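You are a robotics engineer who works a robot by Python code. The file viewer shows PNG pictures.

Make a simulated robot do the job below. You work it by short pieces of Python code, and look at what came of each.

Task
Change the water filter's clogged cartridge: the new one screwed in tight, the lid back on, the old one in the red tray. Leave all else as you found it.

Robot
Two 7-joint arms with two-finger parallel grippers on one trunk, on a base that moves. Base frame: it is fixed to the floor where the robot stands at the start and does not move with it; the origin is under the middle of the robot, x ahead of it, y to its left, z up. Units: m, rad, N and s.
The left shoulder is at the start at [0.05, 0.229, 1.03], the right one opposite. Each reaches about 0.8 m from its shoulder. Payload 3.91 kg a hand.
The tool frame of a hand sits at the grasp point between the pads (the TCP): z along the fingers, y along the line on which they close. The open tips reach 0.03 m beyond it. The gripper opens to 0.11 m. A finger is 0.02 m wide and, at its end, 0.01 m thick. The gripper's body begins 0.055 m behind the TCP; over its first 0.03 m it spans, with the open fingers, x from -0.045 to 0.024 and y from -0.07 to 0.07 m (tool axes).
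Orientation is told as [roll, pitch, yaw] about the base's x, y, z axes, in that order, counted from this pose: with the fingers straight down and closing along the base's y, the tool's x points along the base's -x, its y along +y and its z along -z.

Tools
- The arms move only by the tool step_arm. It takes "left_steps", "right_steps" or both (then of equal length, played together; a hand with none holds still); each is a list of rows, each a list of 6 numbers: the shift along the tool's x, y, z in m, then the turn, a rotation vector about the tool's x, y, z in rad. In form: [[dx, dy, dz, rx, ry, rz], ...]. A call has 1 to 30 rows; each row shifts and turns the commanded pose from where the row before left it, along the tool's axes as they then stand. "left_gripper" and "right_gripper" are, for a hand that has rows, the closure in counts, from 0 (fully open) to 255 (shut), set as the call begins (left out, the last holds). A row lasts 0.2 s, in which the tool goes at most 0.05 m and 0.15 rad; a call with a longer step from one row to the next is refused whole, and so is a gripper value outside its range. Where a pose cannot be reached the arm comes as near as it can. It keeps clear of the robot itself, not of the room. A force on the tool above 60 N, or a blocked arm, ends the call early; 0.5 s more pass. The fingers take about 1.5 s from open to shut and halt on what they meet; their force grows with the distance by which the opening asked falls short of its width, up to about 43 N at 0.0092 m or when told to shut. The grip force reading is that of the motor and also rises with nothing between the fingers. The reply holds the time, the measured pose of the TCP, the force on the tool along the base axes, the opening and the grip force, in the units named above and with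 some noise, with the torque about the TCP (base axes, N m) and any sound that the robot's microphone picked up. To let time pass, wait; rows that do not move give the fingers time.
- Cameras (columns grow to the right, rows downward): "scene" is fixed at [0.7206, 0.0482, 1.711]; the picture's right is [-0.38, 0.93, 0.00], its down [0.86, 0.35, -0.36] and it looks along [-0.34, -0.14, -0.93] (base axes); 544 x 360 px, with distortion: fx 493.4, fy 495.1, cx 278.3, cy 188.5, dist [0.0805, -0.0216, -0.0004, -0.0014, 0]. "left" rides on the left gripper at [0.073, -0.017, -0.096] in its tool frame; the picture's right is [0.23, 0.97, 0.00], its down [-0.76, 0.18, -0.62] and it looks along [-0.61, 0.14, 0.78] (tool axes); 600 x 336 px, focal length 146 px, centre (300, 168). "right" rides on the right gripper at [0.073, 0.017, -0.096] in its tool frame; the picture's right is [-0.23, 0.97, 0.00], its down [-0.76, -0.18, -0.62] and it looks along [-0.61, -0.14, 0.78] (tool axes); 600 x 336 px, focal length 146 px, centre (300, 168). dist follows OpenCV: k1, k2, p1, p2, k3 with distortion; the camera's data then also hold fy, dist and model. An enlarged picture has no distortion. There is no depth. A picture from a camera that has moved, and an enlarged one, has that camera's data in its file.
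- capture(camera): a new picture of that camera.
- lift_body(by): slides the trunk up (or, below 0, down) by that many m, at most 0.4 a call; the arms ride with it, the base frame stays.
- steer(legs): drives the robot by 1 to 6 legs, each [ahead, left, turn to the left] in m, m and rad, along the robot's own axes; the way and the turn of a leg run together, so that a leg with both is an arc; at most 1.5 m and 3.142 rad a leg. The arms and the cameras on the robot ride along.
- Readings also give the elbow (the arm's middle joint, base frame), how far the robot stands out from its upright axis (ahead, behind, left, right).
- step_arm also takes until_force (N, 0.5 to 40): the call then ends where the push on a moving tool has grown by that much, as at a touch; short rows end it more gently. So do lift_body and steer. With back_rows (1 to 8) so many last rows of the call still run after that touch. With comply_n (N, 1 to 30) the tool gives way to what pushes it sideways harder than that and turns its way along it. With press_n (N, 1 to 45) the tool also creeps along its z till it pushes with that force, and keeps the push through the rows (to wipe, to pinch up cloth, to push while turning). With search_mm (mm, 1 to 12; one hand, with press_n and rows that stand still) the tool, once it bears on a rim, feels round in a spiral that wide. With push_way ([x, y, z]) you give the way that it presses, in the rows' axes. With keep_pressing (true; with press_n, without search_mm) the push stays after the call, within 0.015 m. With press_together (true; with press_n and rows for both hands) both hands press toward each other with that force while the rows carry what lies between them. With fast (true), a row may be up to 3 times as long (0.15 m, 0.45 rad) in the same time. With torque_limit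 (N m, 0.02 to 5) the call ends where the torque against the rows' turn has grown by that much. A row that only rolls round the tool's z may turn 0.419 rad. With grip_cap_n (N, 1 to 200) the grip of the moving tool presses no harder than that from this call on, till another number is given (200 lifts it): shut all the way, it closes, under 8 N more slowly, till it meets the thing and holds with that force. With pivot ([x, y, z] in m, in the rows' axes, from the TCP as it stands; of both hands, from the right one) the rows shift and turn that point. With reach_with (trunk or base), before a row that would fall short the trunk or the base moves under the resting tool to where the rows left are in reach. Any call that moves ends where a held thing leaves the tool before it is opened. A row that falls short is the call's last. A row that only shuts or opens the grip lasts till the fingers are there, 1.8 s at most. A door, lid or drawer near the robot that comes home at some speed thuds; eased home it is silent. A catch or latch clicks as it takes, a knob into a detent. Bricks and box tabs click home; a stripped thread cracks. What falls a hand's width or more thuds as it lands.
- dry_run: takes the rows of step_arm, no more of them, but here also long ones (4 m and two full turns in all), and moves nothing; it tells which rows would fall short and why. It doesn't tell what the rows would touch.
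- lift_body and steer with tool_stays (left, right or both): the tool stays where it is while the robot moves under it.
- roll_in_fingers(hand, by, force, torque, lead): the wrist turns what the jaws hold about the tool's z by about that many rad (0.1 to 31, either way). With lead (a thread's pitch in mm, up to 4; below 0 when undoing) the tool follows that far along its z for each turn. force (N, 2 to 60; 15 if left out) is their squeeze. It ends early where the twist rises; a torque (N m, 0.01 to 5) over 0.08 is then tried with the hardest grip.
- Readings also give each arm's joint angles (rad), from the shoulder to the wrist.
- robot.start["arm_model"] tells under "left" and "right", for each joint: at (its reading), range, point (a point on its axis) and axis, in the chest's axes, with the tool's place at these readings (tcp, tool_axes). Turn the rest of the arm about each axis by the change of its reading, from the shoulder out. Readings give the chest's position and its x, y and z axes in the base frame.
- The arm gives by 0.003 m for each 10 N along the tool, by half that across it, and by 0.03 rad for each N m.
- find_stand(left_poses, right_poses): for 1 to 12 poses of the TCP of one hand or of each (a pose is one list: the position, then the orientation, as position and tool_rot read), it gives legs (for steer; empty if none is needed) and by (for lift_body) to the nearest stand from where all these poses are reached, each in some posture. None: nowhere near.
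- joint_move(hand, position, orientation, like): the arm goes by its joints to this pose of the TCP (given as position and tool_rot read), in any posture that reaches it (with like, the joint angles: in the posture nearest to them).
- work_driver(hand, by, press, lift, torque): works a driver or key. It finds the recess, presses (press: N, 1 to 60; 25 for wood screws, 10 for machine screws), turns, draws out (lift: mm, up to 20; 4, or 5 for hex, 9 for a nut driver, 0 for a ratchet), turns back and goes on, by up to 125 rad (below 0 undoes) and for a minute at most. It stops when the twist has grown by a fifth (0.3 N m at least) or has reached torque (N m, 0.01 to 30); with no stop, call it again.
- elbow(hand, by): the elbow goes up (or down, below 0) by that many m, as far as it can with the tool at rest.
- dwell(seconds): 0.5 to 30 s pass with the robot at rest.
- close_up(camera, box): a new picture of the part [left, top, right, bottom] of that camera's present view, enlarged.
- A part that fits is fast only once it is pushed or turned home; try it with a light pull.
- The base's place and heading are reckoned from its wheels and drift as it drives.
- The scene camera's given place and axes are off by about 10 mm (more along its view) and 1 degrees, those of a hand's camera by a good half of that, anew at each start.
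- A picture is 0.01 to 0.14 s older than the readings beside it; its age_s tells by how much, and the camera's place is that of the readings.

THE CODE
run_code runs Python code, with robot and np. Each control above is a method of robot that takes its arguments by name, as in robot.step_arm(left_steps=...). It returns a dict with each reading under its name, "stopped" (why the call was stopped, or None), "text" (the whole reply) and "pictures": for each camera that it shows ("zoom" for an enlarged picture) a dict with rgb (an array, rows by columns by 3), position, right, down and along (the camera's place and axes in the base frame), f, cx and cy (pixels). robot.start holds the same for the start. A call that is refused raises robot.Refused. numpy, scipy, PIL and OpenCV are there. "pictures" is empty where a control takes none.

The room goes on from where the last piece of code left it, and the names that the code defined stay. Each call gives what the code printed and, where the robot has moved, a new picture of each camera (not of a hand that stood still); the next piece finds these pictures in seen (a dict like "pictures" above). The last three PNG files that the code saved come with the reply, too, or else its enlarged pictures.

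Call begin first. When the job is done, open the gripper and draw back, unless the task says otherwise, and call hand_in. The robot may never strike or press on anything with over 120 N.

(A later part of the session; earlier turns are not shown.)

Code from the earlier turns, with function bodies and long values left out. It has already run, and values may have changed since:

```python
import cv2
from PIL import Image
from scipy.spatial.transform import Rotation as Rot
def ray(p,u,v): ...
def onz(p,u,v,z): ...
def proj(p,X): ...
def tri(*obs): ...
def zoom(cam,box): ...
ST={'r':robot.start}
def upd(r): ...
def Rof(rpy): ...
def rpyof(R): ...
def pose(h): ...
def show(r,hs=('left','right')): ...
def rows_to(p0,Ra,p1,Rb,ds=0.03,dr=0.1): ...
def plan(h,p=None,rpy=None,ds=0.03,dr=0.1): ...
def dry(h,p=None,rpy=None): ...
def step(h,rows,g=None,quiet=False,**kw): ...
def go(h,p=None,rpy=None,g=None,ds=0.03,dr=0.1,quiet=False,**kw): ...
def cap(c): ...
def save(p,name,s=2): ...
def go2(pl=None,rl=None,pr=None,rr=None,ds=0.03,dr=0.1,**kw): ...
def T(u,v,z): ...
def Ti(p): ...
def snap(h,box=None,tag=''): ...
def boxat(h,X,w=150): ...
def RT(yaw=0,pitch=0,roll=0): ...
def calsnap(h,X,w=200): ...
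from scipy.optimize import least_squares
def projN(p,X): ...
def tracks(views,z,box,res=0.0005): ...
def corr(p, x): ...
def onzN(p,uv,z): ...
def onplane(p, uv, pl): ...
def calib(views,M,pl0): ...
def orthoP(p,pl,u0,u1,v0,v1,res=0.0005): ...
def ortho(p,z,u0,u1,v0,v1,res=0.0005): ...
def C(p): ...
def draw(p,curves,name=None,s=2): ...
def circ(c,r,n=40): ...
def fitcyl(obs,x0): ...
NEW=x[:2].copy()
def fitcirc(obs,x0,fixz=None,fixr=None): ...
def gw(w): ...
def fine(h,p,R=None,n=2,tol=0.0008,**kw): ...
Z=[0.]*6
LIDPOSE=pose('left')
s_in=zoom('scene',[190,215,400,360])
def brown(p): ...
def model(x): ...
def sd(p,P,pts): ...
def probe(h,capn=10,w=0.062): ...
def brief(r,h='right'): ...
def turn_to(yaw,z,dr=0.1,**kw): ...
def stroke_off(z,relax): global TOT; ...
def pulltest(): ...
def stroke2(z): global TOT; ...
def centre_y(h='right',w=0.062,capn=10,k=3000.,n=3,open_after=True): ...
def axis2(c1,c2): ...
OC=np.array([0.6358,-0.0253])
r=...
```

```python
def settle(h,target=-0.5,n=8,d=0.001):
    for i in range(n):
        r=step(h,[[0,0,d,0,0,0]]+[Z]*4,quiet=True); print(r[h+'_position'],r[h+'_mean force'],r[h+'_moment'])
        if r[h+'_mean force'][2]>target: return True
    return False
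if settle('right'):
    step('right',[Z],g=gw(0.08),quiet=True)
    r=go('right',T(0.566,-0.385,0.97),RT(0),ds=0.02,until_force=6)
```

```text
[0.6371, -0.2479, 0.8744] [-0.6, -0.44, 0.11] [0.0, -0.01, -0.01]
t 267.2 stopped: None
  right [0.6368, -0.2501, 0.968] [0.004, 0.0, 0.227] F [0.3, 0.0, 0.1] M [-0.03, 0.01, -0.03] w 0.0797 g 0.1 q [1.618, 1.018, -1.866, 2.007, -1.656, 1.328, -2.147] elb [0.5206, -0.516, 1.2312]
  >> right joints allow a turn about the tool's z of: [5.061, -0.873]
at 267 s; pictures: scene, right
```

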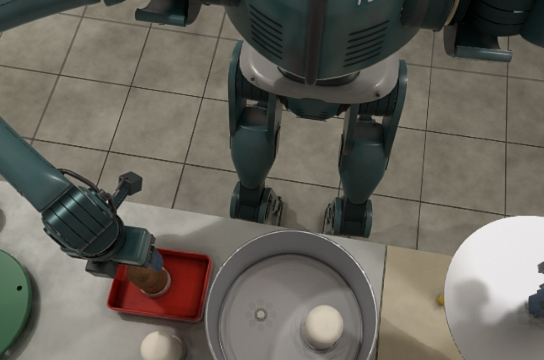

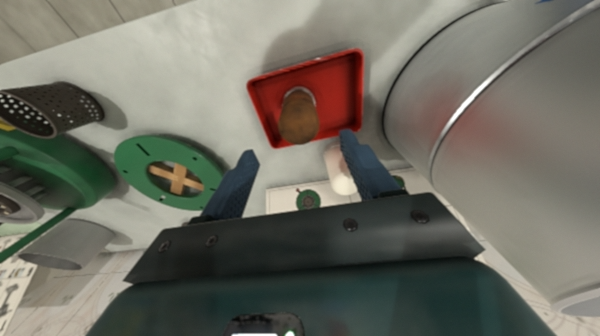

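```python
go('right',T(0.566,-0.36,1.11),RT(0),g=gw(0.07),quiet=True)
go('right',[*OC,1.11],RT(0),quiet=True)
r=go('right',[*OC,1.03],RT(0.3),ds=0.015,until_force=6)
SV=[]
for yaw in (0.3,-0.9,-1.9,-3.0):
    go('right',[*OC,1.03],RT(yaw),dr=0.14,quiet=True)
    upd(robot.dwell(seconds=0.5))
    SV.append(snap('right',boxat('right',[*OC,0.93],100)))
Image.fromarray(np.vstack([np.hstack([p['rgb'] for p in SV[i:i+2]]) for i in (0,2)]).astype(np.uint8)).save('v.png')
```

```text
t 274.1 stopped: None
  right [0.6355, -0.0264, 1.0286] [-0.005, -0.004, 0.523] F [1.3, -1.3, -0.4] M [0.0, 0.0, 0.02] w 0.0699 g 0.1 q [1.705, 0.319, -1.765, 1.628, -1.457, 1.414, -2.152] elb [0.5986, -0.3198, 1.266]
  >> right joints allow a turn about the tool's z of: [5.236, -0.873]
at 283 s; pictures: scene, right, v.png
```

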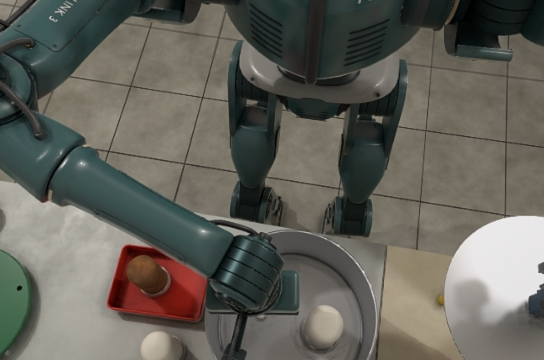

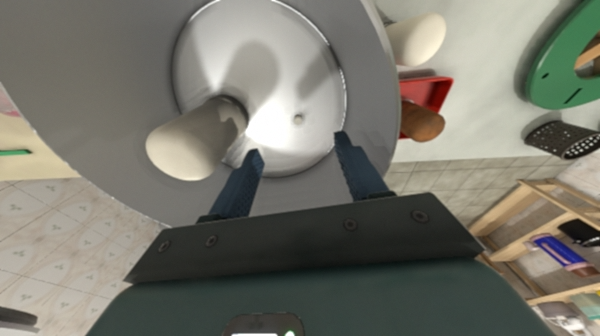

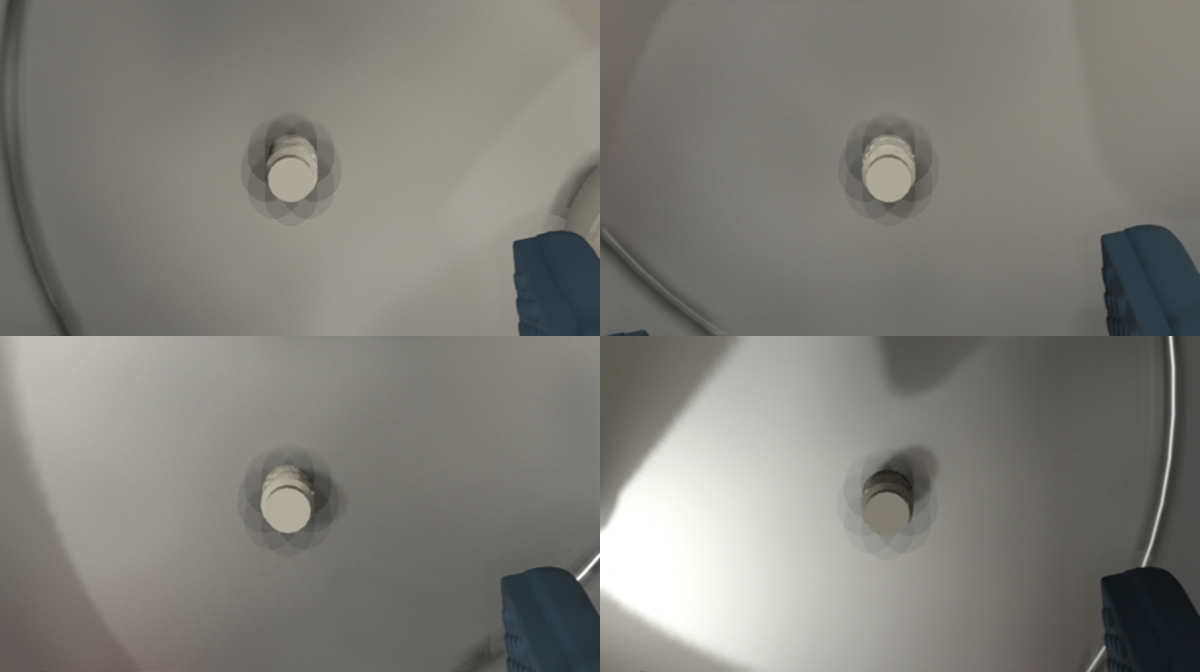

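```python
tops=[(292,179.5),(288,178.5),(287,174.5),(287,177)]
sv=[C(p) for p in SV]
ST_,e=tri(*[(p,*t) for p,t in zip(sv,tops)]); print(ST_,e)
for p,t in zip(sv,tops): print(onz(p,*t,ST_[2]),p['tp'],rpyof(p['tR']))
# self-calibrating: common pixel bias
def f(x): return np.concatenate([projN(p,np.array([x[0],x[1],ST_[2]]))+x[2:4]-t for p,t in zip(sv,tops)])
s=least_squares(f,[*ST_[:2],0,0]); print(s.x,s.fun); STUD=s.x[:2].copy()
print('dia',np.linalg.norm(onz(sv[0],269,179,ST_[2])-onz(sv[0],316,179,ST_[2])))
sref=zoom('scene',[280,240,400,360])
go('right',[*OC,1.11],RT(-3.0),ds=0.02,quiet=True)
go('right',T(0.62,-0.26,1.12),RT(-0.8),dr=0.14,quiet=True)
go('right',T(0.682,-0.33,1.10),RT(0),quiet=True)
r=go('right',[*NEW,0.96],RT(0),g=gw(0.08),ds=0.02)
upd(robot.dwell(seconds=0.5))
n1=snap('right',boxat('right',[*NEW,0.85],150))
```

```text
[ 0.6351 -0.0252  0.9349] [0.0016, 0.0013, 0.0009, 0.0016]
[ 0.6363 -0.0263  0.9349] [ 0.636  -0.0239  1.0314] [0.003 0.001 0.523]
[ 0.6341 -0.0261  0.9349] [ 0.636  -0.0254  1.0287] [ 0.002  0.003 -0.669]
[ 0.6343 -0.0246  0.9349] [ 0.6357 -0.025   1.0295] [-0.003 -0.007 -1.679]
[ 0.6358 -0.0238  0.9349] [ 0.6356 -0.025   1.0309] [-0.007  0.006 -2.777]
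[ 0.6357 -0.0251 -6.7473 -0.2853] [-1.0245 -1.231   1.6409  0.5862  0.0866 -0.2301 -0.703   0.8749]
dia 0.010373117452629636
t 291.5 stopped: None
  right [0.7398, -0.1686, 0.96] [0.003, -0.002, 0.224] F [-0.2, 0.0, -1.1] M [-0.02, 0.01, 0.02] w 0.0793 g 0.0 q [1.504, 0.634, -1.74, 1.466, -1.602, 1.354, -2.299] elb [0.5797, -0.4171, 1.211]
  >> right joints allow a turn about the tool's z of: [5.236, -0.698]
at 292 s; pictures: scene, right, 313_zoom.png, 320_zoom.png
```

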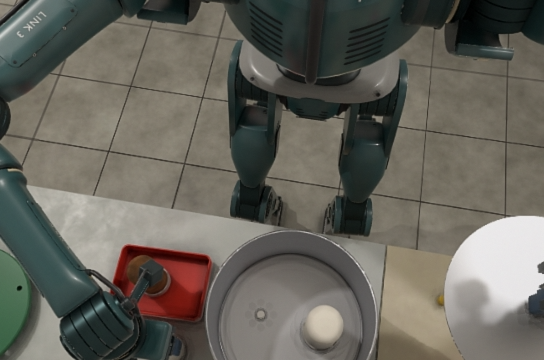

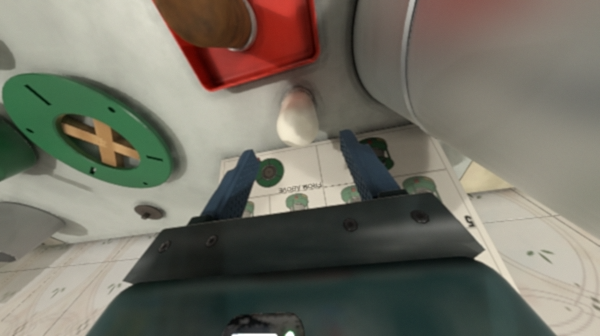

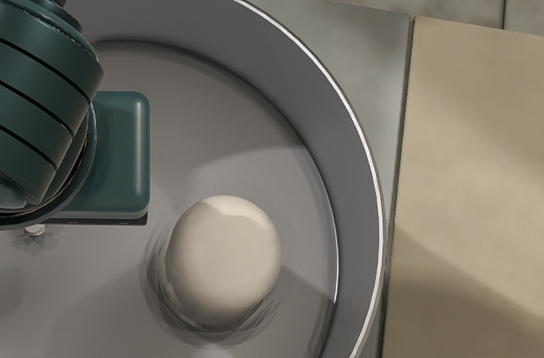

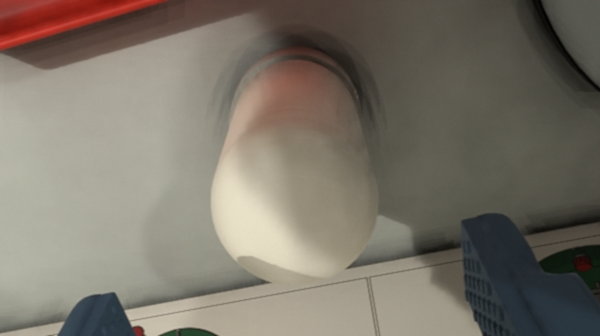

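```python
r=go('right',[*NEW,0.868],RT(0),g=gw(0.07),ds=0.012,until_force=5)
upd(robot.dwell(seconds=0.5))
n2=snap('right',[200,80,400,205])
def sil(p,rows,cols=(150,450)):
    pass
```

```text
t 296.1 stopped: None
  right [0.7382, -0.1676, 0.8683] [-0.004, -0.002, 0.222] F [0.4, 0.1, 1.2] M [0.01, 0.0, -0.01] w 0.0696 g 0.1 q [1.346, 0.567, -1.787, 1.335, -1.691, 1.203, -2.327] elb [0.5798, -0.397, 1.1703]
  >> right joints allow a turn about the tool's z of: [5.411, -0.524]
at 297 s; pictures: scene, right, 324_zoom.png
```

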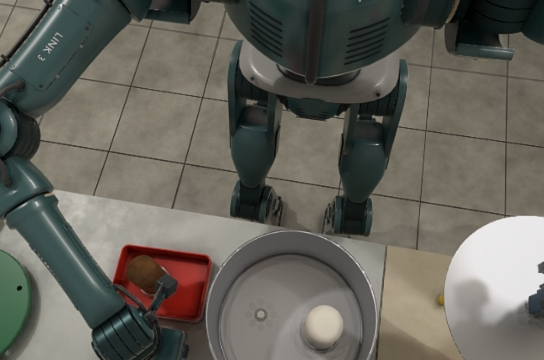

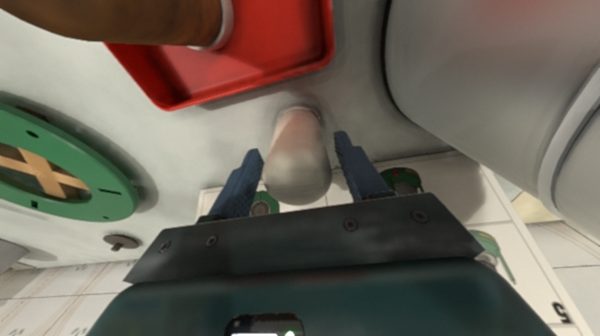

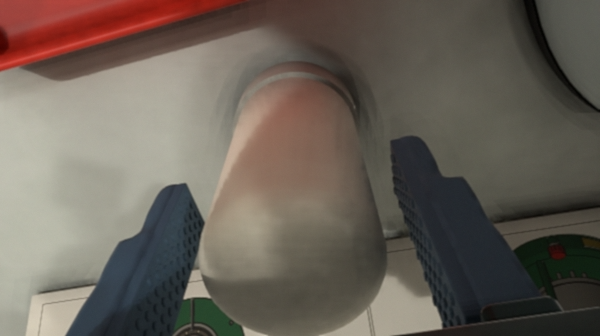

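```python
def rollz(a,h='right',**kw):
    n=int(np.ceil(abs(a)/0.2)); return step(h,[[0,0,0,0,0,a/n]]*n,quiet=True,**kw)
rollz(-0.38,until_force=4); p1=probe('right',capn=8,w=0.062)
rollz(0.9,until_force=4); p2=probe('right',capn=8,w=0.062)
n3=snap('right',[200,80,400,205])
rollz(-0.9,until_force=4); p3=probe('right',capn=8,w=None)
n4=snap('right',[200,80,400,205])
```

```text
pos [0.7379, -0.1672, 0.8685] -> [0.7377, -0.1674, 0.8683] rot [-0.006, 0.0, 0.601] F [0.4 1.2 0.8] Ftool [-1.0085  0.7587 -0.8046] M [-0.02, 0.02, 0.01] w 0.0513 10.5
pos [0.7383, -0.1673, 0.8678] -> [0.7387, -0.1672, 0.8679] rot [0.001, -0.001, -0.298] F [-0.4  0.6  0. ] Ftool [ 0.5585  0.4561 -0.0001] M [-0.06, -0.03, 0.01] w 0.0511 7.5
pos [0.7387, -0.1689, 0.8686] -> [0.7383, -0.1683, 0.8685] rot [-0.004, 0.001, 0.603] F [0.1 0.1 1.1] Ftool [-0.138   0.0213 -1.1002] M [0.06, 0.03, 0.01] w 0.0515 5.7
at 311 s; pictures: scene, right, 336_zoom.png, 341_zoom.png
```

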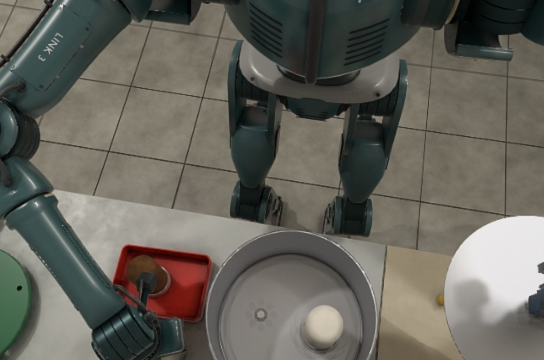

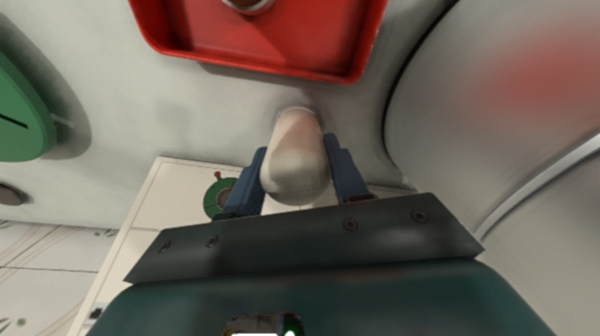

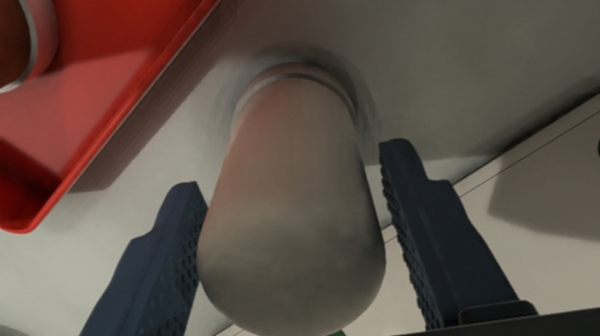

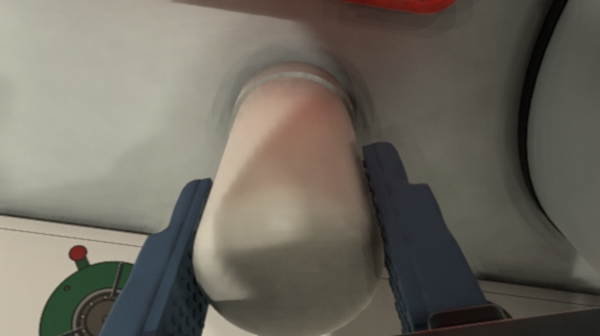

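```python
r=step('right',[Z]*5,g=255,grip_cap_n=30,quiet=True); brief(r)
GP,GR=pose('right')
r=go('right',GP+[0,0,0.03],None,ds=0.008,until_force=8)
n5=snap('right',[200,80,400,205])
r=go('right',[0.72,-0.19,1.17],RT(0.3),ds=0.025)
r=go('right',[*STUD,1.17],RT(0.3),ds=0.025)
n6=snap('right',[200,80,400,205])
```

```text
312.4 [0.7384, -0.1684, 0.8685] [-0.004, 0.001, 0.603] F [0.2, -0.4, -0.7] M [0.06, 0.01, 0.0] 0.0511 None []
t 314.0 stopped: None
  right [0.7391, -0.169, 0.8973] [-0.004, 0.001, 0.603] F [0.0, 0.2, -2.7] M [0.01, 0.02, 0.01] w 0.0511 g 28.9 q [1.407, 0.597, -1.782, 1.395, -1.66, 1.25, -2.69] elb [0.5794, -0.4017, 1.1827]
  >> right joints allow a turn about the tool's z of: [5.76, -0.175]
t 316.6 stopped: None
  right [0.7199, -0.1888, 1.1708] [0.002, -0.002, 0.527] F [-0.2, -0.6, -3.1] M [0.02, -0.02, 0.0] w 0.0511 g 28.3 q [1.862, 0.712, -1.59, 1.543, -1.354, 1.745, -2.595] elb [0.5621, -0.4389, 1.3062]
  >> right joints allow a turn about the tool's z of: [5.76, -0.349]
t 318.7 stopped: None
  right [0.6362, -0.0248, 1.1701] [0.002, -0.002, 0.525] F [0.8, -0.6, -2.6] M [-0.03, 0.03, 0.01] w 0.0511 g 28.6 q [1.862, 0.312, -1.555, 1.539, -1.299, 1.682, -2.197] elb [0.5849, -0.3195, 1.3194]
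  >> right joints allow a turn about the tool's z of: [5.76, -0.698]
at 319 s; pictures: scene, right, 345_zoom.png, 348_zoom.png
```

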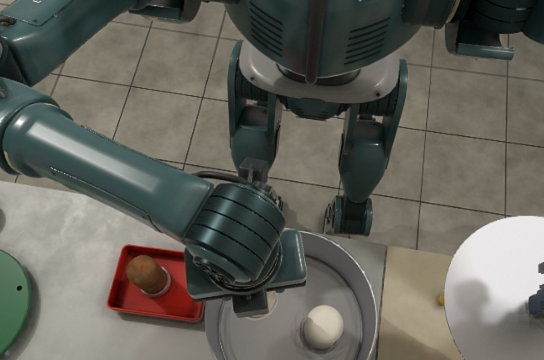

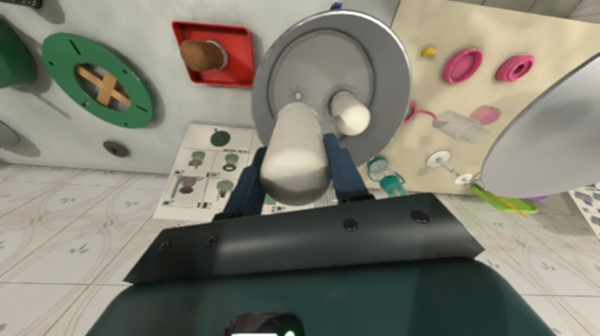

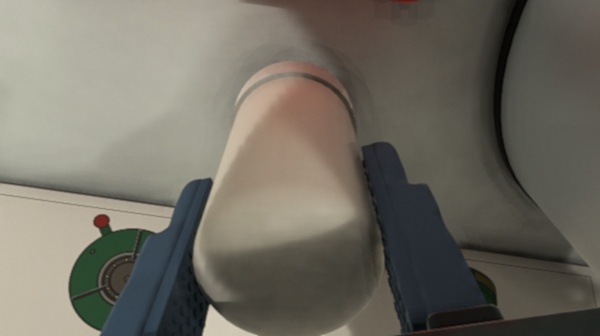

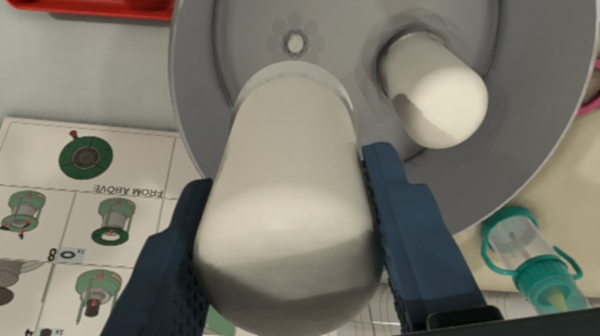

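```python
n7=snap('right',[247,90,347,146])
q=C(n7); q['cx']-=6.7
def tcirc(p,dx,dy,z,r,n=60):
    a=np.linspace(0,2*np.pi,n,endpoint=False); L=np.stack([dx+r*np.cos(a),dy+r*np.sin(a),z+0*a],1); return p['tp']+L@p['tR'].T
im=draw(q,[tcirc(q,0,0,0.0885,0.0275),tcirc(q,0,0,0.0725,0.0275),tcirc(q,0,0,0.0725,0.0255)],'v.png',s=2)
print(q['tR'].T@(q['position']-q['tp']))
```

```text
[ 0.0724  0.0173 -0.0924]
at 319 s; pictures: v.png
```

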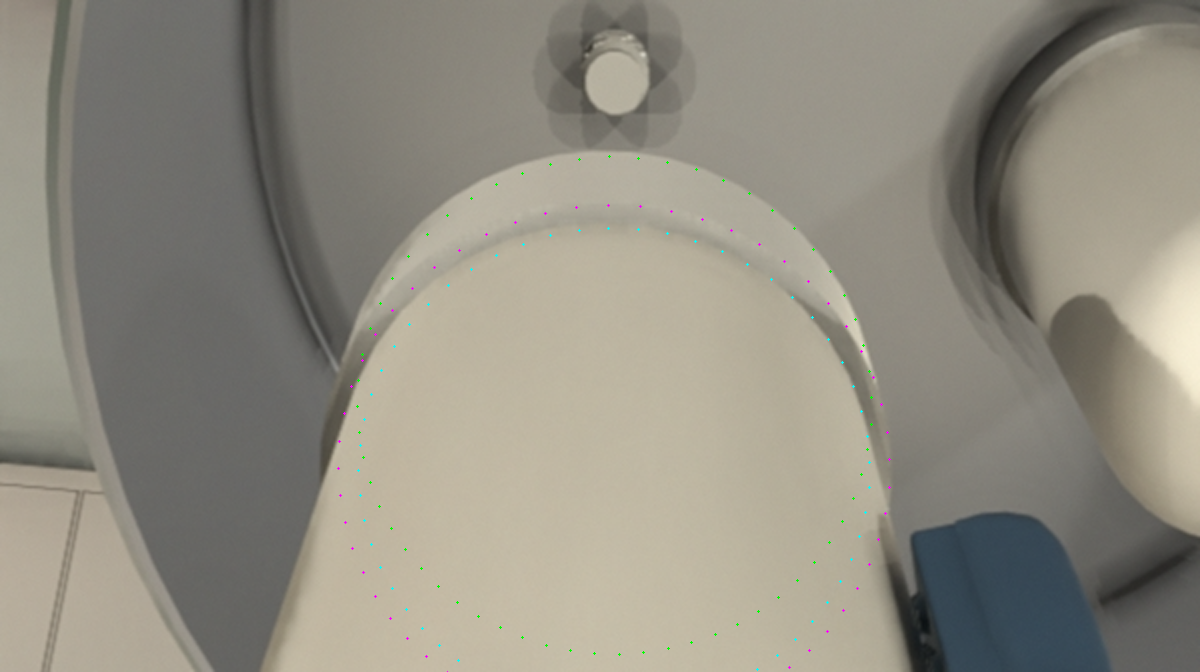

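```python
Rins=RT(0.5)
tgt=np.r_[STUD,1.03]+0.0007*Rins[:,1]
r=go('right',tgt+[0,0,0.02],Rins,ds=0.015,until_force=5)
r=go('right',tgt,Rins,ds=0.005,until_force=5)
print(tgt,pose('right')[0]-tgt)
```

```text
t 323.8 stopped: None
  right [0.6369, -0.0259, 1.0499] [-0.002, 0.001, 0.719] F [0.9, 0.5, -1.5] M [-0.01, 0.01, 0.0] w 0.0511 g 28.3 q [1.676, 0.33, -1.682, 1.625, -1.477, 1.492, -2.349] elb [0.5945, -0.3246, 1.2647]
  >> right joints allow a turn about the tool's z of: [5.411, -0.524]
t 325.3 stopped: None
  right [0.6338, -0.0231, 1.0302] [-0.002, 0.001, 0.728] F [-0.8, 0.3, -2.7] M [0.01, -0.01, 0.03] w 0.0511 g 28.5 q [1.642, 0.323, -1.702, 1.627, -1.508, 1.461, -2.349] elb [0.5968, -0.3194, 1.2515]
  >> right joints allow a turn about the tool's z of: [5.411, -0.524]
[ 0.6352 -0.0246  1.03  ] [-0.0014  0.0015  0.0002]
at 325 s; pictures: scene, right
```

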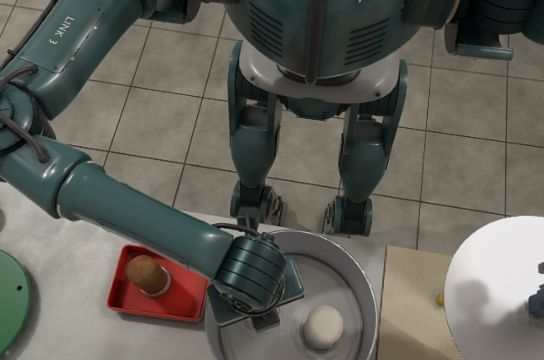

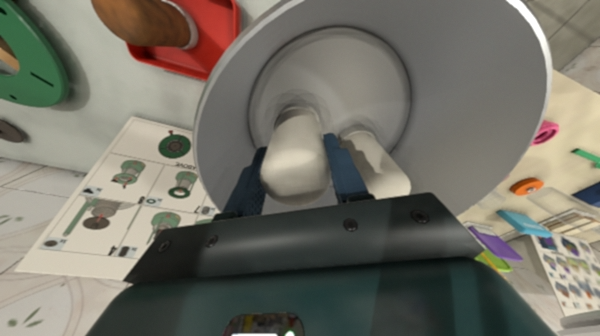

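```python
def descend(h,xy,n,dz=0.0015,gain=0.4,fmax=2.0):
    for i in range(n):
        p,R=pose(h); e=np.r_[gain*(np.array(xy)-p[:2]),-dz]
        r=step(h,[list(map(float,R.T@e))+[0,0,0]]+[Z]*3,quiet=True); print(r[h+'_position'],r[h+'_tool_rot'],r[h+'_mean force'],r[h+'_moment'],[l for l in r['text'].split('\n') if not l.startswith(('time','left','right','trunk','robot x','stands','chest','at '))])
        if r[h+'_mean force'][2]>fmax: return r
    return r
r=descend('right',tgt[:2],13)
```

```text
[0.6347, -0.0253, 1.0286] [-0.002, 0.001, 0.728] [0.12, -0.43, -2.42] [-0.02, -0.03, 0.01] []
[0.6349, -0.0248, 1.027] [-0.002, 0.001, 0.728] [0.12, -0.31, -2.69] [0.02, -0.01, 0.0] []
[0.635, -0.0242, 1.0259] [-0.002, 0.001, 0.728] [0.01, 0.18, -3.19] [0.01, 0.01, 0.01] []
[0.634, -0.0242, 1.0244] [-0.002, 0.001, 0.728] [-0.08, 0.27, -2.32] [0.02, 0.0, -0.02] []
[0.6339, -0.0245, 1.0243] [-0.002, 0.001, 0.728] [-0.1, 0.23, -2.36] [0.02, 0.01, 0.01] []
[0.6353, -0.0249, 1.0215] [-0.002, 0.001, 0.728] [-0.27, -0.02, -2.7] [0.01, -0.02, -0.02] []
[0.6358, -0.0247, 1.0205] [-0.001, 0.001, 0.726] [-0.23, -0.11, -2.67] [-0.03, 0.04, 0.01] []
[0.6355, -0.0243, 1.018] [-0.002, 0.0, 0.728] [-0.23, -0.2, -2.71] [-0.01, 0.03, 0.03] []
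[0.6345, -0.0246, 1.0177] [-0.002, 0.0, 0.728] [-0.01, -0.07, -2.5] [0.01, 0.01, 0.01] []
[0.6358, -0.0261, 1.0169] [-0.002, 0.0, 0.728] [0.06, 0.5, -2.45] [0.01, 0.03, 0.0] []
[0.635, -0.023, 1.0138] [-0.002, 0.0, 0.728] [-0.06, -0.2, -2.4] [0.02, 0.01, -0.01] []
[0.6363, -0.0245, 1.0124] [0.001, 0.002, 0.726] [-0.61, -0.84, -2.95] [0.0, -0.13, 0.0] []
[0.6363, -0.0245, 1.0124] [0.001, 0.002, 0.726] [1.73, 0.45, 2.11] [0.06, 0.04, 0.02] []
at 337 s; pictures: scene, right
```

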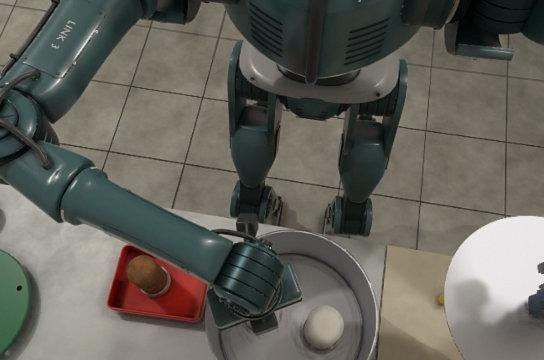

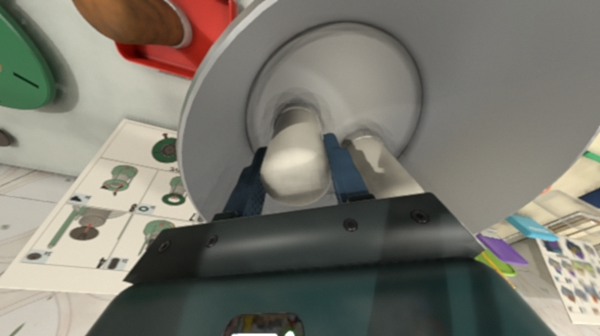

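```python
TIN=0
def brief(r,h='right'):
    print(r['time'],r[h+'_position'],r[h+'_tool_rot'],'F',r.get(h+'_mean force',r[h+'_force']),'M',r[h+'_moment'],r[h+'_gripper_width'],r['stopped'],[l for l in r['text'].split('\n') if not l.startswith(('time','left','right','trunk','robot x','stands','chest','at '))])
def stroke_in(n=6,tl=0.3):
    global TIN
    for i in range(n):
        p,R=pose('right'); F=np.array(ST['r'].get('right_mean force',[0,0,0])); 
        e=np.r_[np.clip(F[:2]/3000*0.6,-0.001,0.001),np.clip((F[2]-1.5)/3300*0.5,-0.0008,0.0008)]
        y0=ST['r']['right_tool_rot'][2]
        r=step('right',[list(map(float,R.T@e))+[0,0,0]]+[[0,0,0.0015*0.1/(2*np.pi),0,0,0.1]]*6+[Z]*3,quiet=True,torque_limit=tl)
        TIN+=(y0-r['right_tool_rot'][2]+np.pi)%(2*np.pi)-np.pi; print(round(TIN,2),end=' '); brief(r)
        if r['stopped'] or np.linalg.norm(r['right_force'])>12: return False
    return True
stroke_in()
```

```text
0.6 339.3 [0.6361, -0.0241, 1.0123] [0.002, 0.002, 0.128] F [-0.08, -0.42, -0.21] M [0.0, 0.02, -0.03] 0.0508 None []
1.2 341.4 [0.637, -0.024, 1.0125] [0.001, 0.002, -0.475] F [2.69, 1.31, 0.56] M [0.01, 0.03, 0.0] 0.0508 None []
1.8 343.5 [0.6373, -0.0237, 1.0123] [0.0, 0.002, -1.074] F [-0.24, 0.88, 0.54] M [0.03, 0.02, -0.01] 0.0508 None []
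2.4 345.6 [0.6365, -0.0231, 1.0119] [0.002, 0.002, -1.672] F [2.41, 1.35, -0.1] M [0.04, 0.0, 0.05] 0.0508 None []
3.0 347.7 [0.6369, -0.0232, 1.0117] [0.004, 0.001, -2.273] F [2.42, 1.36, 0.45] M [0.0, -0.01, 0.05] 0.0508 None []
3.6 349.8 [0.6374, -0.0251, 1.0111] [0.002, 0.001, -2.878] F [0.55, -3.2, 0.66] M [0.05, 0.04, 0.04] 0.0508 None []
at 350 s; pictures: scene, right
```

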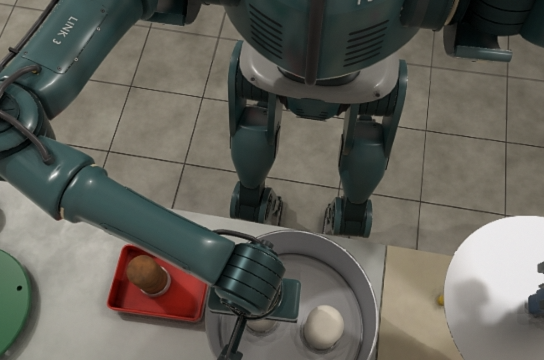

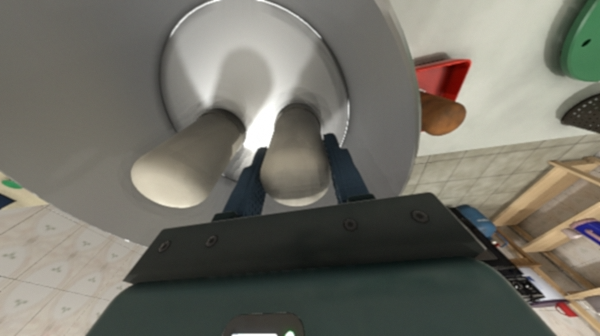

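```python
def regrip(capn=25):
    step('right',[Z],g=gw(0.062),quiet=True)
    yaw=ST['r']['right_tool_rot'][2]; a=0.725-yaw
    r=rollz(-a,until_force=8)
    for i in range(2):
        p,R=pose('right'); e=0.6*(np.array([0.6365,-0.0245,1.011])-p); rv=0.7*Rot.from_matrix(R.T@RT(0.5)).as_rotvec()
        step('right',[list(map(float,np.r_[R.T@e,rv]))]+[Z],quiet=True)
    step('right',[Z],g=255,grip_cap_n=capn,quiet=True)
    r=step('right',[Z]*4,quiet=True); print('regrip',end=' '); brief(r)
for k in range(3):
    regrip()
    if not stroke_in(): break
now=zoom('scene',[280,240,400,360])
```

```text
regrip 357.9 [0.6374, -0.0247, 1.0115] [0.001, -0.005, 0.722] F [-1.95, 2.34, -0.09] M [0.0, 0.04, 0.01] 0.0507 None []
4.21 360.0 [0.6372, -0.0243, 1.0113] [0.001, -0.006, 0.118] F [-0.65, -0.54, 0.92] M [-0.01, -0.03, 0.0] 0.0507 None []
4.8 362.1 [0.6355, -0.0243, 1.011] [0.002, -0.005, -0.478] F [-0.77, 0.12, 0.3] M [0.02, -0.01, -0.01] 0.0507 None []
5.4 364.2 [0.6359, -0.0241, 1.0108] [0.0, -0.007, -1.077] F [-0.9, 1.91, -0.01] M [-0.03, 0.0, 0.01] 0.0507 None []
6.01 366.3 [0.6372, -0.0231, 1.0106] [-0.002, -0.003, -1.679] F [0.49, 0.35, 0.71] M [-0.07, 0.27, -0.03] 0.0507 None []
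6.61 368.4 [0.6376, -0.0233, 1.0105] [-0.001, -0.006, -2.281] F [1.2, 0.06, 0.66] M [-0.11, 0.28, -0.05] 0.0507 None []
7.21 370.5 [0.6361, -0.0254, 1.0097] [0.0, -0.006, -2.884] F [1.04, -0.16, 0.25] M [-0.08, 0.31, -0.02] 0.0507 None []
regrip 378.5 [0.6373, -0.0236, 1.0103] [0.001, 0.006, 0.73] F [-3.09, 1.0, 0.32] M [-0.01, -0.04, -0.03] 0.0508 None []
7.82 380.6 [0.6372, -0.0234, 1.0102] [0.002, 0.004, 0.122] F [-1.59, 2.12, -0.21] M [0.31, 0.07, 0.03] 0.0508 None []
8.42 382.7 [0.6371, -0.0233, 1.01] [0.001, 0.005, -0.475] F [-1.03, 1.94, -0.56] M [0.34, 0.06, -0.05] 0.0508 None []
9.02 384.8 [0.6372, -0.0231, 1.0098] [0.003, 0.005, -1.075] F [-0.26, -1.12, 0.49] M [0.26, 0.11, -0.01] 0.0508 None []
9.62 386.9 [0.6375, -0.0248, 1.0099] [0.001, 0.002, -1.676] F [1.89, 0.81, 0.67] M [0.12, -0.27, -0.07] 0.0508 None []
10.22 389.0 [0.6376, -0.0248, 1.0098] [-0.002, 0.0, -2.279] F [1.98, 0.8, -0.14] M [-0.01, 0.0, -0.03] 0.0508 None []
10.82 391.1 [0.6378, -0.025, 1.0096] [-0.001, 0.002, -2.876] F [0.27, -0.24, 0.03] M [-0.01, -0.01, -0.05] 0.0508 None []
regrip 399.3 [0.6367, -0.0228, 1.0109] [-0.001, -0.002, 0.724] F [-0.57, -0.47, 0.12] M [0.03, -0.03, 0.0] 0.0505 None []
11.42 401.4 [0.637, -0.0234, 1.0107] [0.0, -0.001, 0.12] F [2.64, 0.55, 0.2] M [0.0, 0.06, 0.06] 0.0505 None []
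12.03 403.5 [0.6368, -0.024, 1.0119] [-0.002, 0.001, -0.486] F [0.74, -3.32, 0.81] M [0.04, 0.0, 0.01] 0.0505 None []
12.62 405.6 [0.6364, -0.0245, 1.0118] [0.001, 0.0, -1.084] F [-1.9, -3.12, 0.35] M [0.1, -0.02, 0.04] 0.0505 None []
13.22 407.7 [0.6353, -0.0251, 1.0109] [0.001, 0.0, -1.682] F [-2.85, -2.04, 0.32] M [0.01, 0.0, 0.03] 0.0505 None []
13.82 409.8 [0.6361, -0.0248, 1.0108] [-0.002, 0.0, -2.279] F [-1.74, 2.33, 0.26] M [-0.03, -0.01, 0.0] 0.0505 None []
14.42 411.9 [0.6358, -0.0243, 1.0107] [0.001, 0.0, -2.882] F [-1.28, 2.98, 0.08] M [-0.01, 0.01, 0.06] 0.0505 None []
at 412 s; pictures: scene, 411_zoom.png
```

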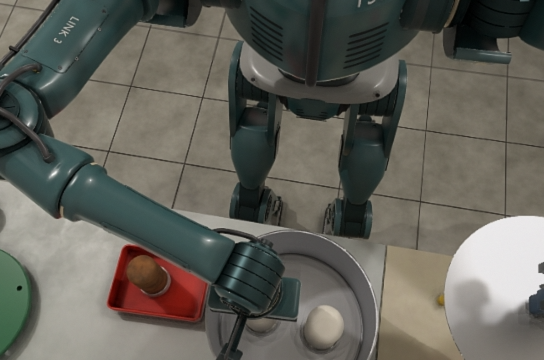

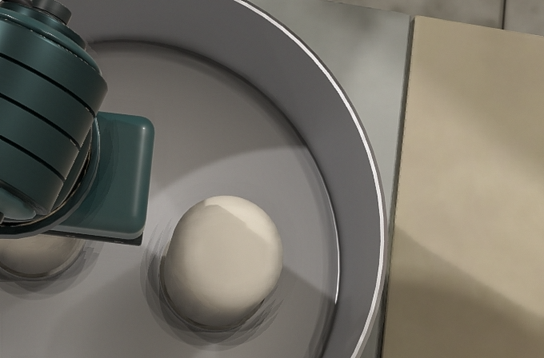

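```python
for i in range(4):
    r=step('right',[[0,0,-0.001,0,0,0]]+[Z]*4,quiet=True); brief(r)
    if r['right_mean force'][2]<-5: break
r=step('right',[[0,0,0.001,0,0,0]]*(i+1)+[Z]*3,quiet=True); brief(r)
for k in range(3):
    regrip()
    if not stroke_in(tl=0.25): break
now=zoom('scene',[280,240,400,360])
```

```text
413.0 [0.6358, -0.0243, 1.0107] [0.001, 0.0, -2.884] F [-0.8, 2.89, -0.32] M [0.06, -0.05, 0.04] 0.0505 None []
414.1 [0.6358, -0.0243, 1.0107] [0.001, 0.0, -2.884] F [-1.05, 3.19, -1.76] M [0.01, -0.03, 0.01] 0.0505 None []
415.2 [0.6359, -0.0243, 1.0107] [0.001, 0.0, -2.882] F [-0.9, 1.42, -4.96] M [0.09, -0.05, -0.06] 0.0505 None []
416.3 [0.6366, -0.0246, 1.0113] [0.002, -0.001, -2.878] F [-1.6, 0.35, -6.73] M [-0.01, -0.02, -0.05] 0.0505 None []
417.8 [0.6365, -0.0249, 1.0107] [0.0, -0.002, -2.879] F [-2.54, -1.77, 0.07] M [0.08, -0.05, 0.01] 0.0505 None []
regrip 426.1 [0.6362, -0.0254, 1.0115] [-0.003, 0.0, 0.721] F [2.95, -2.07, 0.31] M [-0.02, 0.01, 0.05] 0.051 None []
15.02 428.2 [0.636, -0.025, 1.0113] [-0.004, -0.001, 0.127] F [0.23, -0.63, 0.92] M [0.01, -0.05, -0.01] 0.051 None []
15.62 430.3 [0.6365, -0.0256, 1.0098] [-0.004, 0.0, -0.477] F [-0.76, 0.53, 0.15] M [-0.03, -0.02, -0.03] 0.051 None []
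16.22 432.4 [0.6368, -0.0254, 1.0096] [-0.004, 0.0, -1.077] F [2.35, 4.13, -0.08] M [-0.13, 0.2, -0.01] 0.051 None []
16.82 434.5 [0.6368, -0.024, 1.0106] [-0.003, -0.001, -1.675] F [0.99, 0.04, 0.59] M [-0.1, 0.28, -0.01] 0.051 None []
17.42 436.6 [0.6372, -0.0242, 1.0105] [-0.004, 0.001, -2.279] F [2.17, 0.74, -0.19] M [0.0, -0.02, 0.04] 0.051 None []
18.02 438.7 [0.6378, -0.0249, 1.0093] [-0.004, 0.002, -2.877] F [0.51, -2.65, 0.46] M [0.01, -0.02, 0.04] 0.051 None []
regrip 446.6 [0.6366, -0.0255, 1.0108] [-0.003, -0.002, 0.722] F [0.55, -2.69, 0.53] M [0.01, 0.02, 0.02] 0.0506 None []
18.61 449.5 [0.6365, -0.0254, 1.0106] [-0.003, -0.002, 0.129] F [2.75, 0.78, -0.03] M [0.01, 0.03, 0.17] 0.0506 None []
18.87 451.0 [0.6361, -0.0254, 1.0104] [-0.004, -0.002, -0.131] F [-1.9, -1.3, 0.6] M [-0.02, -0.02, -0.3] 0.0509 stopped in row 6 (right hand): the torque grew by the amount asked; the commanded pose is now the measured one ['stopped in row 6 (right hand): the torque grew by the amount asked; the commanded pose is now the measured one']
at 451 s; pictures: scene, right, 438_zoom.png
```

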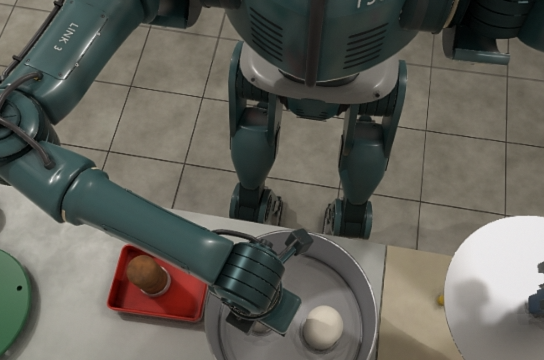

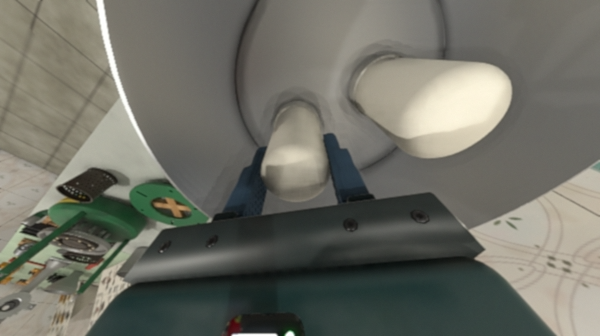

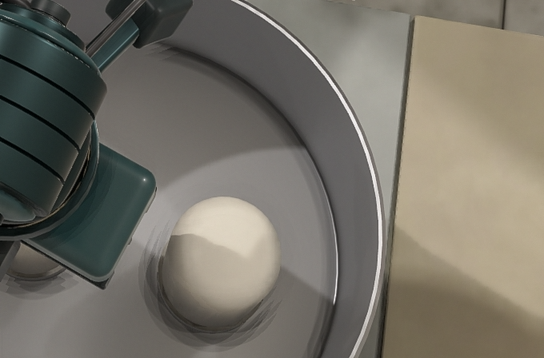

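```python
def shift(a,b):
    A=cv2.cvtColor(np.asarray(a['rgb']).astype(np.uint8),cv2.COLOR_RGB2GRAY).astype(np.float32);B=cv2.cvtColor(np.asarray(b['rgb']).astype(np.uint8),cv2.COLOR_RGB2GRAY).astype(np.float32)
    # bright rim position along some rows
    out=[]
    for row in (60,150,240,320):
        seg=lambda I:I[row-2:row+3,300:400].mean(0)
        f=lambda s:(lambda k:k+0.5*(s[k-1]-s[k+1])/(s[k-1]-2*s[k]+s[k+1]))(int(np.argmax(s[1:-1]))+1)
        out.append(round(float(f(seg(B))-f(seg(A))),1))
    return out
t0=now
print(shift(sref,now))
for i in range(14):
    r=step('right',[[0,0,0,0,0,0.02]]+[Z]*3,quiet=True); brief(r)
    now=zoom('scene',[280,240,400,360]); sh=shift(t0,now); print('   rim',sh)
    if r['right_moment'][2]>0.45 or max(map(abs,sh))>3: break
```

```text
[-1.2, -1.0, 0.2, -0.0]
451.8 [0.6361, -0.0254, 1.0104] [-0.004, -0.002, -0.131] F [-0.22, -0.71, 0.18] M [0.02, 0.02, 0.23] 0.0508 None []
   rim [-0.0, -0.0, -1.2, -0.1]
452.7 [0.6361, -0.0253, 1.0104] [-0.002, -0.002, -0.148] F [-0.22, -0.45, 0.09] M [-0.06, -0.01, 0.33] 0.0508 None []
   rim [0.0, -0.0, -1.2, -0.0]
453.6 [0.6361, -0.0253, 1.0104] [-0.002, -0.003, -0.171] F [-0.03, -0.49, 0.59] M [0.0, 0.01, 0.3] 0.0508 None []
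   rim [0.0, -0.0, -1.2, -0.0]
454.5 [0.6361, -0.0253, 1.0104] [-0.002, -0.003, -0.188] F [0.31, -0.69, 0.02] M [-0.02, 0.01, 0.33] 0.0508 None []
   rim [0.0, -0.1, -0.0, 0.0]
455.4 [0.6356, -0.0241, 1.0111] [-0.002, -0.001, -0.193] F [0.56, -0.74, 0.84] M [-0.1, -0.02, 0.91] 0.0508 None []
   rim [0.0, -0.0, -1.2, -0.0]
at 455 s; pictures: scene, right, 445_zoom.png, 447_zoom.png, 449_zoom.png
```

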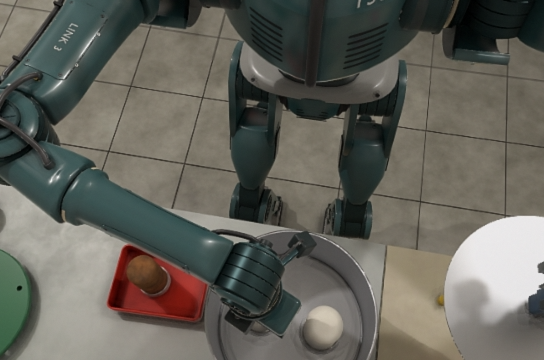

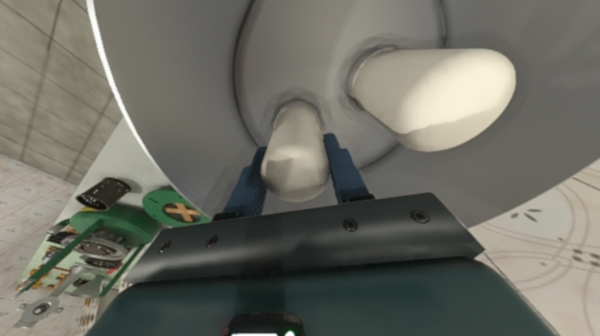

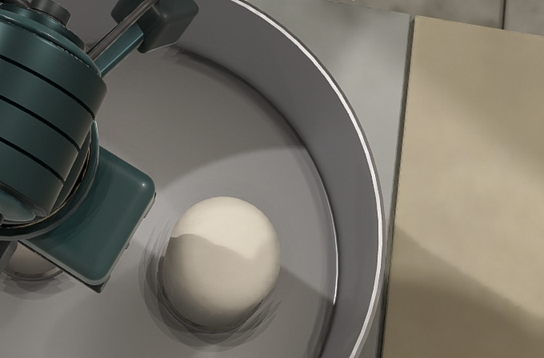

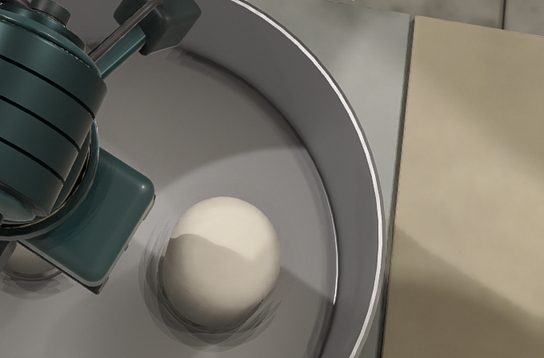

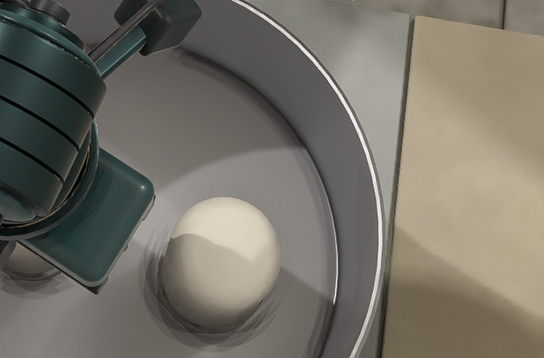

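```python
r=step('right',[Z],g=gw(0.066),quiet=True); brief(r)
p,R=pose('right')
r=go('right',[p[0],p[1],1.11],None,ds=0.015,until_force=6)
FT2=[]
for (u,v,z,yaw,pit) in [(0.60,-0.16,1.13,0,0),(0.54,-0.14,1.12,0,0),(0.56,-0.25,1.15,0,0)]:
    r=go('right',T(u,v,z),RT(yaw,pit),g=0,quiet=True)
    upd(robot.dwell(seconds=0.5))
    FT2.append(snap('right',boxat('right',[0.633,0.02,0.95],170)))
FT2.append(snap('right',boxat('right',[0.633,0.02,1.0],280)))
Image.fromarray(np.vstack([np.hstack([p['rgb'] for p in FT2[i:i+2]]) for i in (0,2)]).astype(np.uint8)).save('v.png')
```

```text
456.2 [0.6377, -0.026, 1.0108] [-0.003, 0.0, -0.219] F [-0.29, -0.03, 0.08] M [0.02, -0.02, -0.01] 0.0659 None []
t 460.6 stopped: None
  right [0.6356, -0.0248, 1.1113] [-0.003, 0.0, -0.219] F [-0.1, -0.5, -0.4] M [-0.02, 0.01, 0.0] w 0.0659 g 0.0 q [1.784, 0.325, -1.602, 1.588, -1.368, 1.606, -1.433] elb [0.5905, -0.3233, 1.2902]
  >> right joints allow a turn about the tool's z of: [4.887, -1.571]
at 466 s; pictures: scene, right, v.png
```

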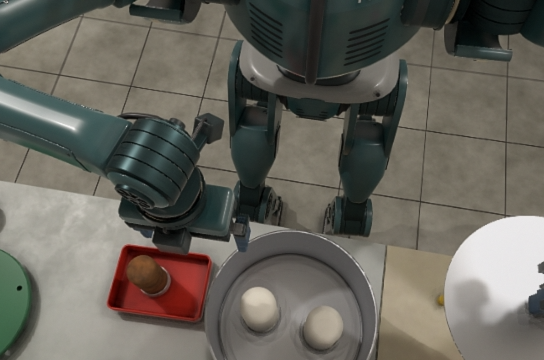

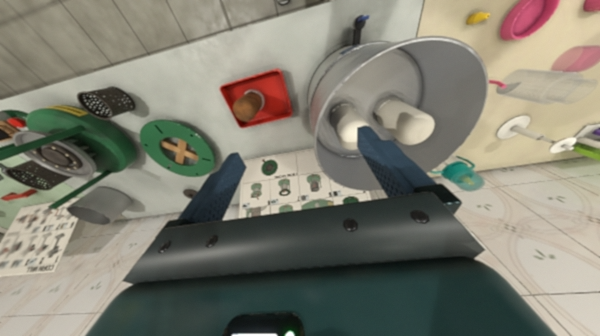

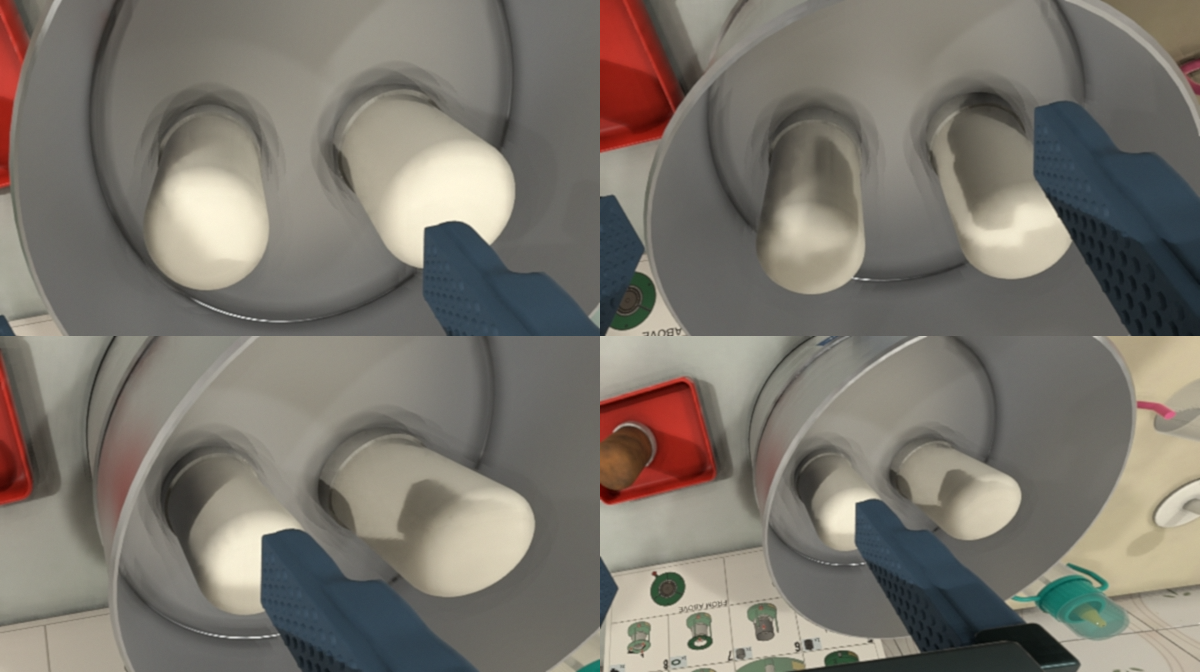

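```python
go('right',T(0.52,-0.40,1.14),RT(0,0),quiet=True)
s_now=zoom('scene',[190,215,400,360])
def rimfit(p,z=1.04):
    g=cv2.GaussianBlur(cv2.cvtColor(np.asarray(p['rgb']).astype(np.uint8),cv2.COLOR_RGB2GRAY).astype(np.float32),(0,0),0.7)
    c0=np.array([266,262.]);P=[]
    for a in np.radians(np.r_[-160:22:4]):
        rs=np.arange(200,235,0.25); pts=c0+np.outer(rs,[np.cos(a),np.sin(a)])
        v=cv2.remap(g,pts[:,:1].astype(np.float32),pts[:,1:].astype(np.float32),cv2.INTER_LINEAR)[:,0]
        k=np.argmax(v-cv2.blur(v[:,None],(1,25))[:,0]); P.append(onz(p,*pts[k],z)[:2])
    P=np.array(P); s=least_squares(lambda x:np.linalg.norm(P-x[:2],axis=1)-x[2],[0.63,0.03,0.11],loss='cauchy',f_scale=0.0005)
    return s.x,np.median(np.abs(s.fun))
ra,rb=rimfit(s_in),rimfit(s_now); print(ra,rb,rb[0]-ra[0]); print(LIDPOSE[0],rpyof(LIDPOSE[1]))
Image.fromarray(np.hstack([s_in['rgb'],s_now['rgb']]).astype(np.uint8)).save('v.png')
```

```text
(array([0.6311, 0.0315, 0.1119]), np.float64(0.00010466761143459319)) (array([0.6341, 0.0314, 0.1119]), np.float64(0.00011396565115818352)) [ 0.003  -0.0002 -0.    ]
[0.63   0.0229 1.0918] [-0.001 -0.004  0.224]
at 467 s; pictures: scene, right, v.png
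```

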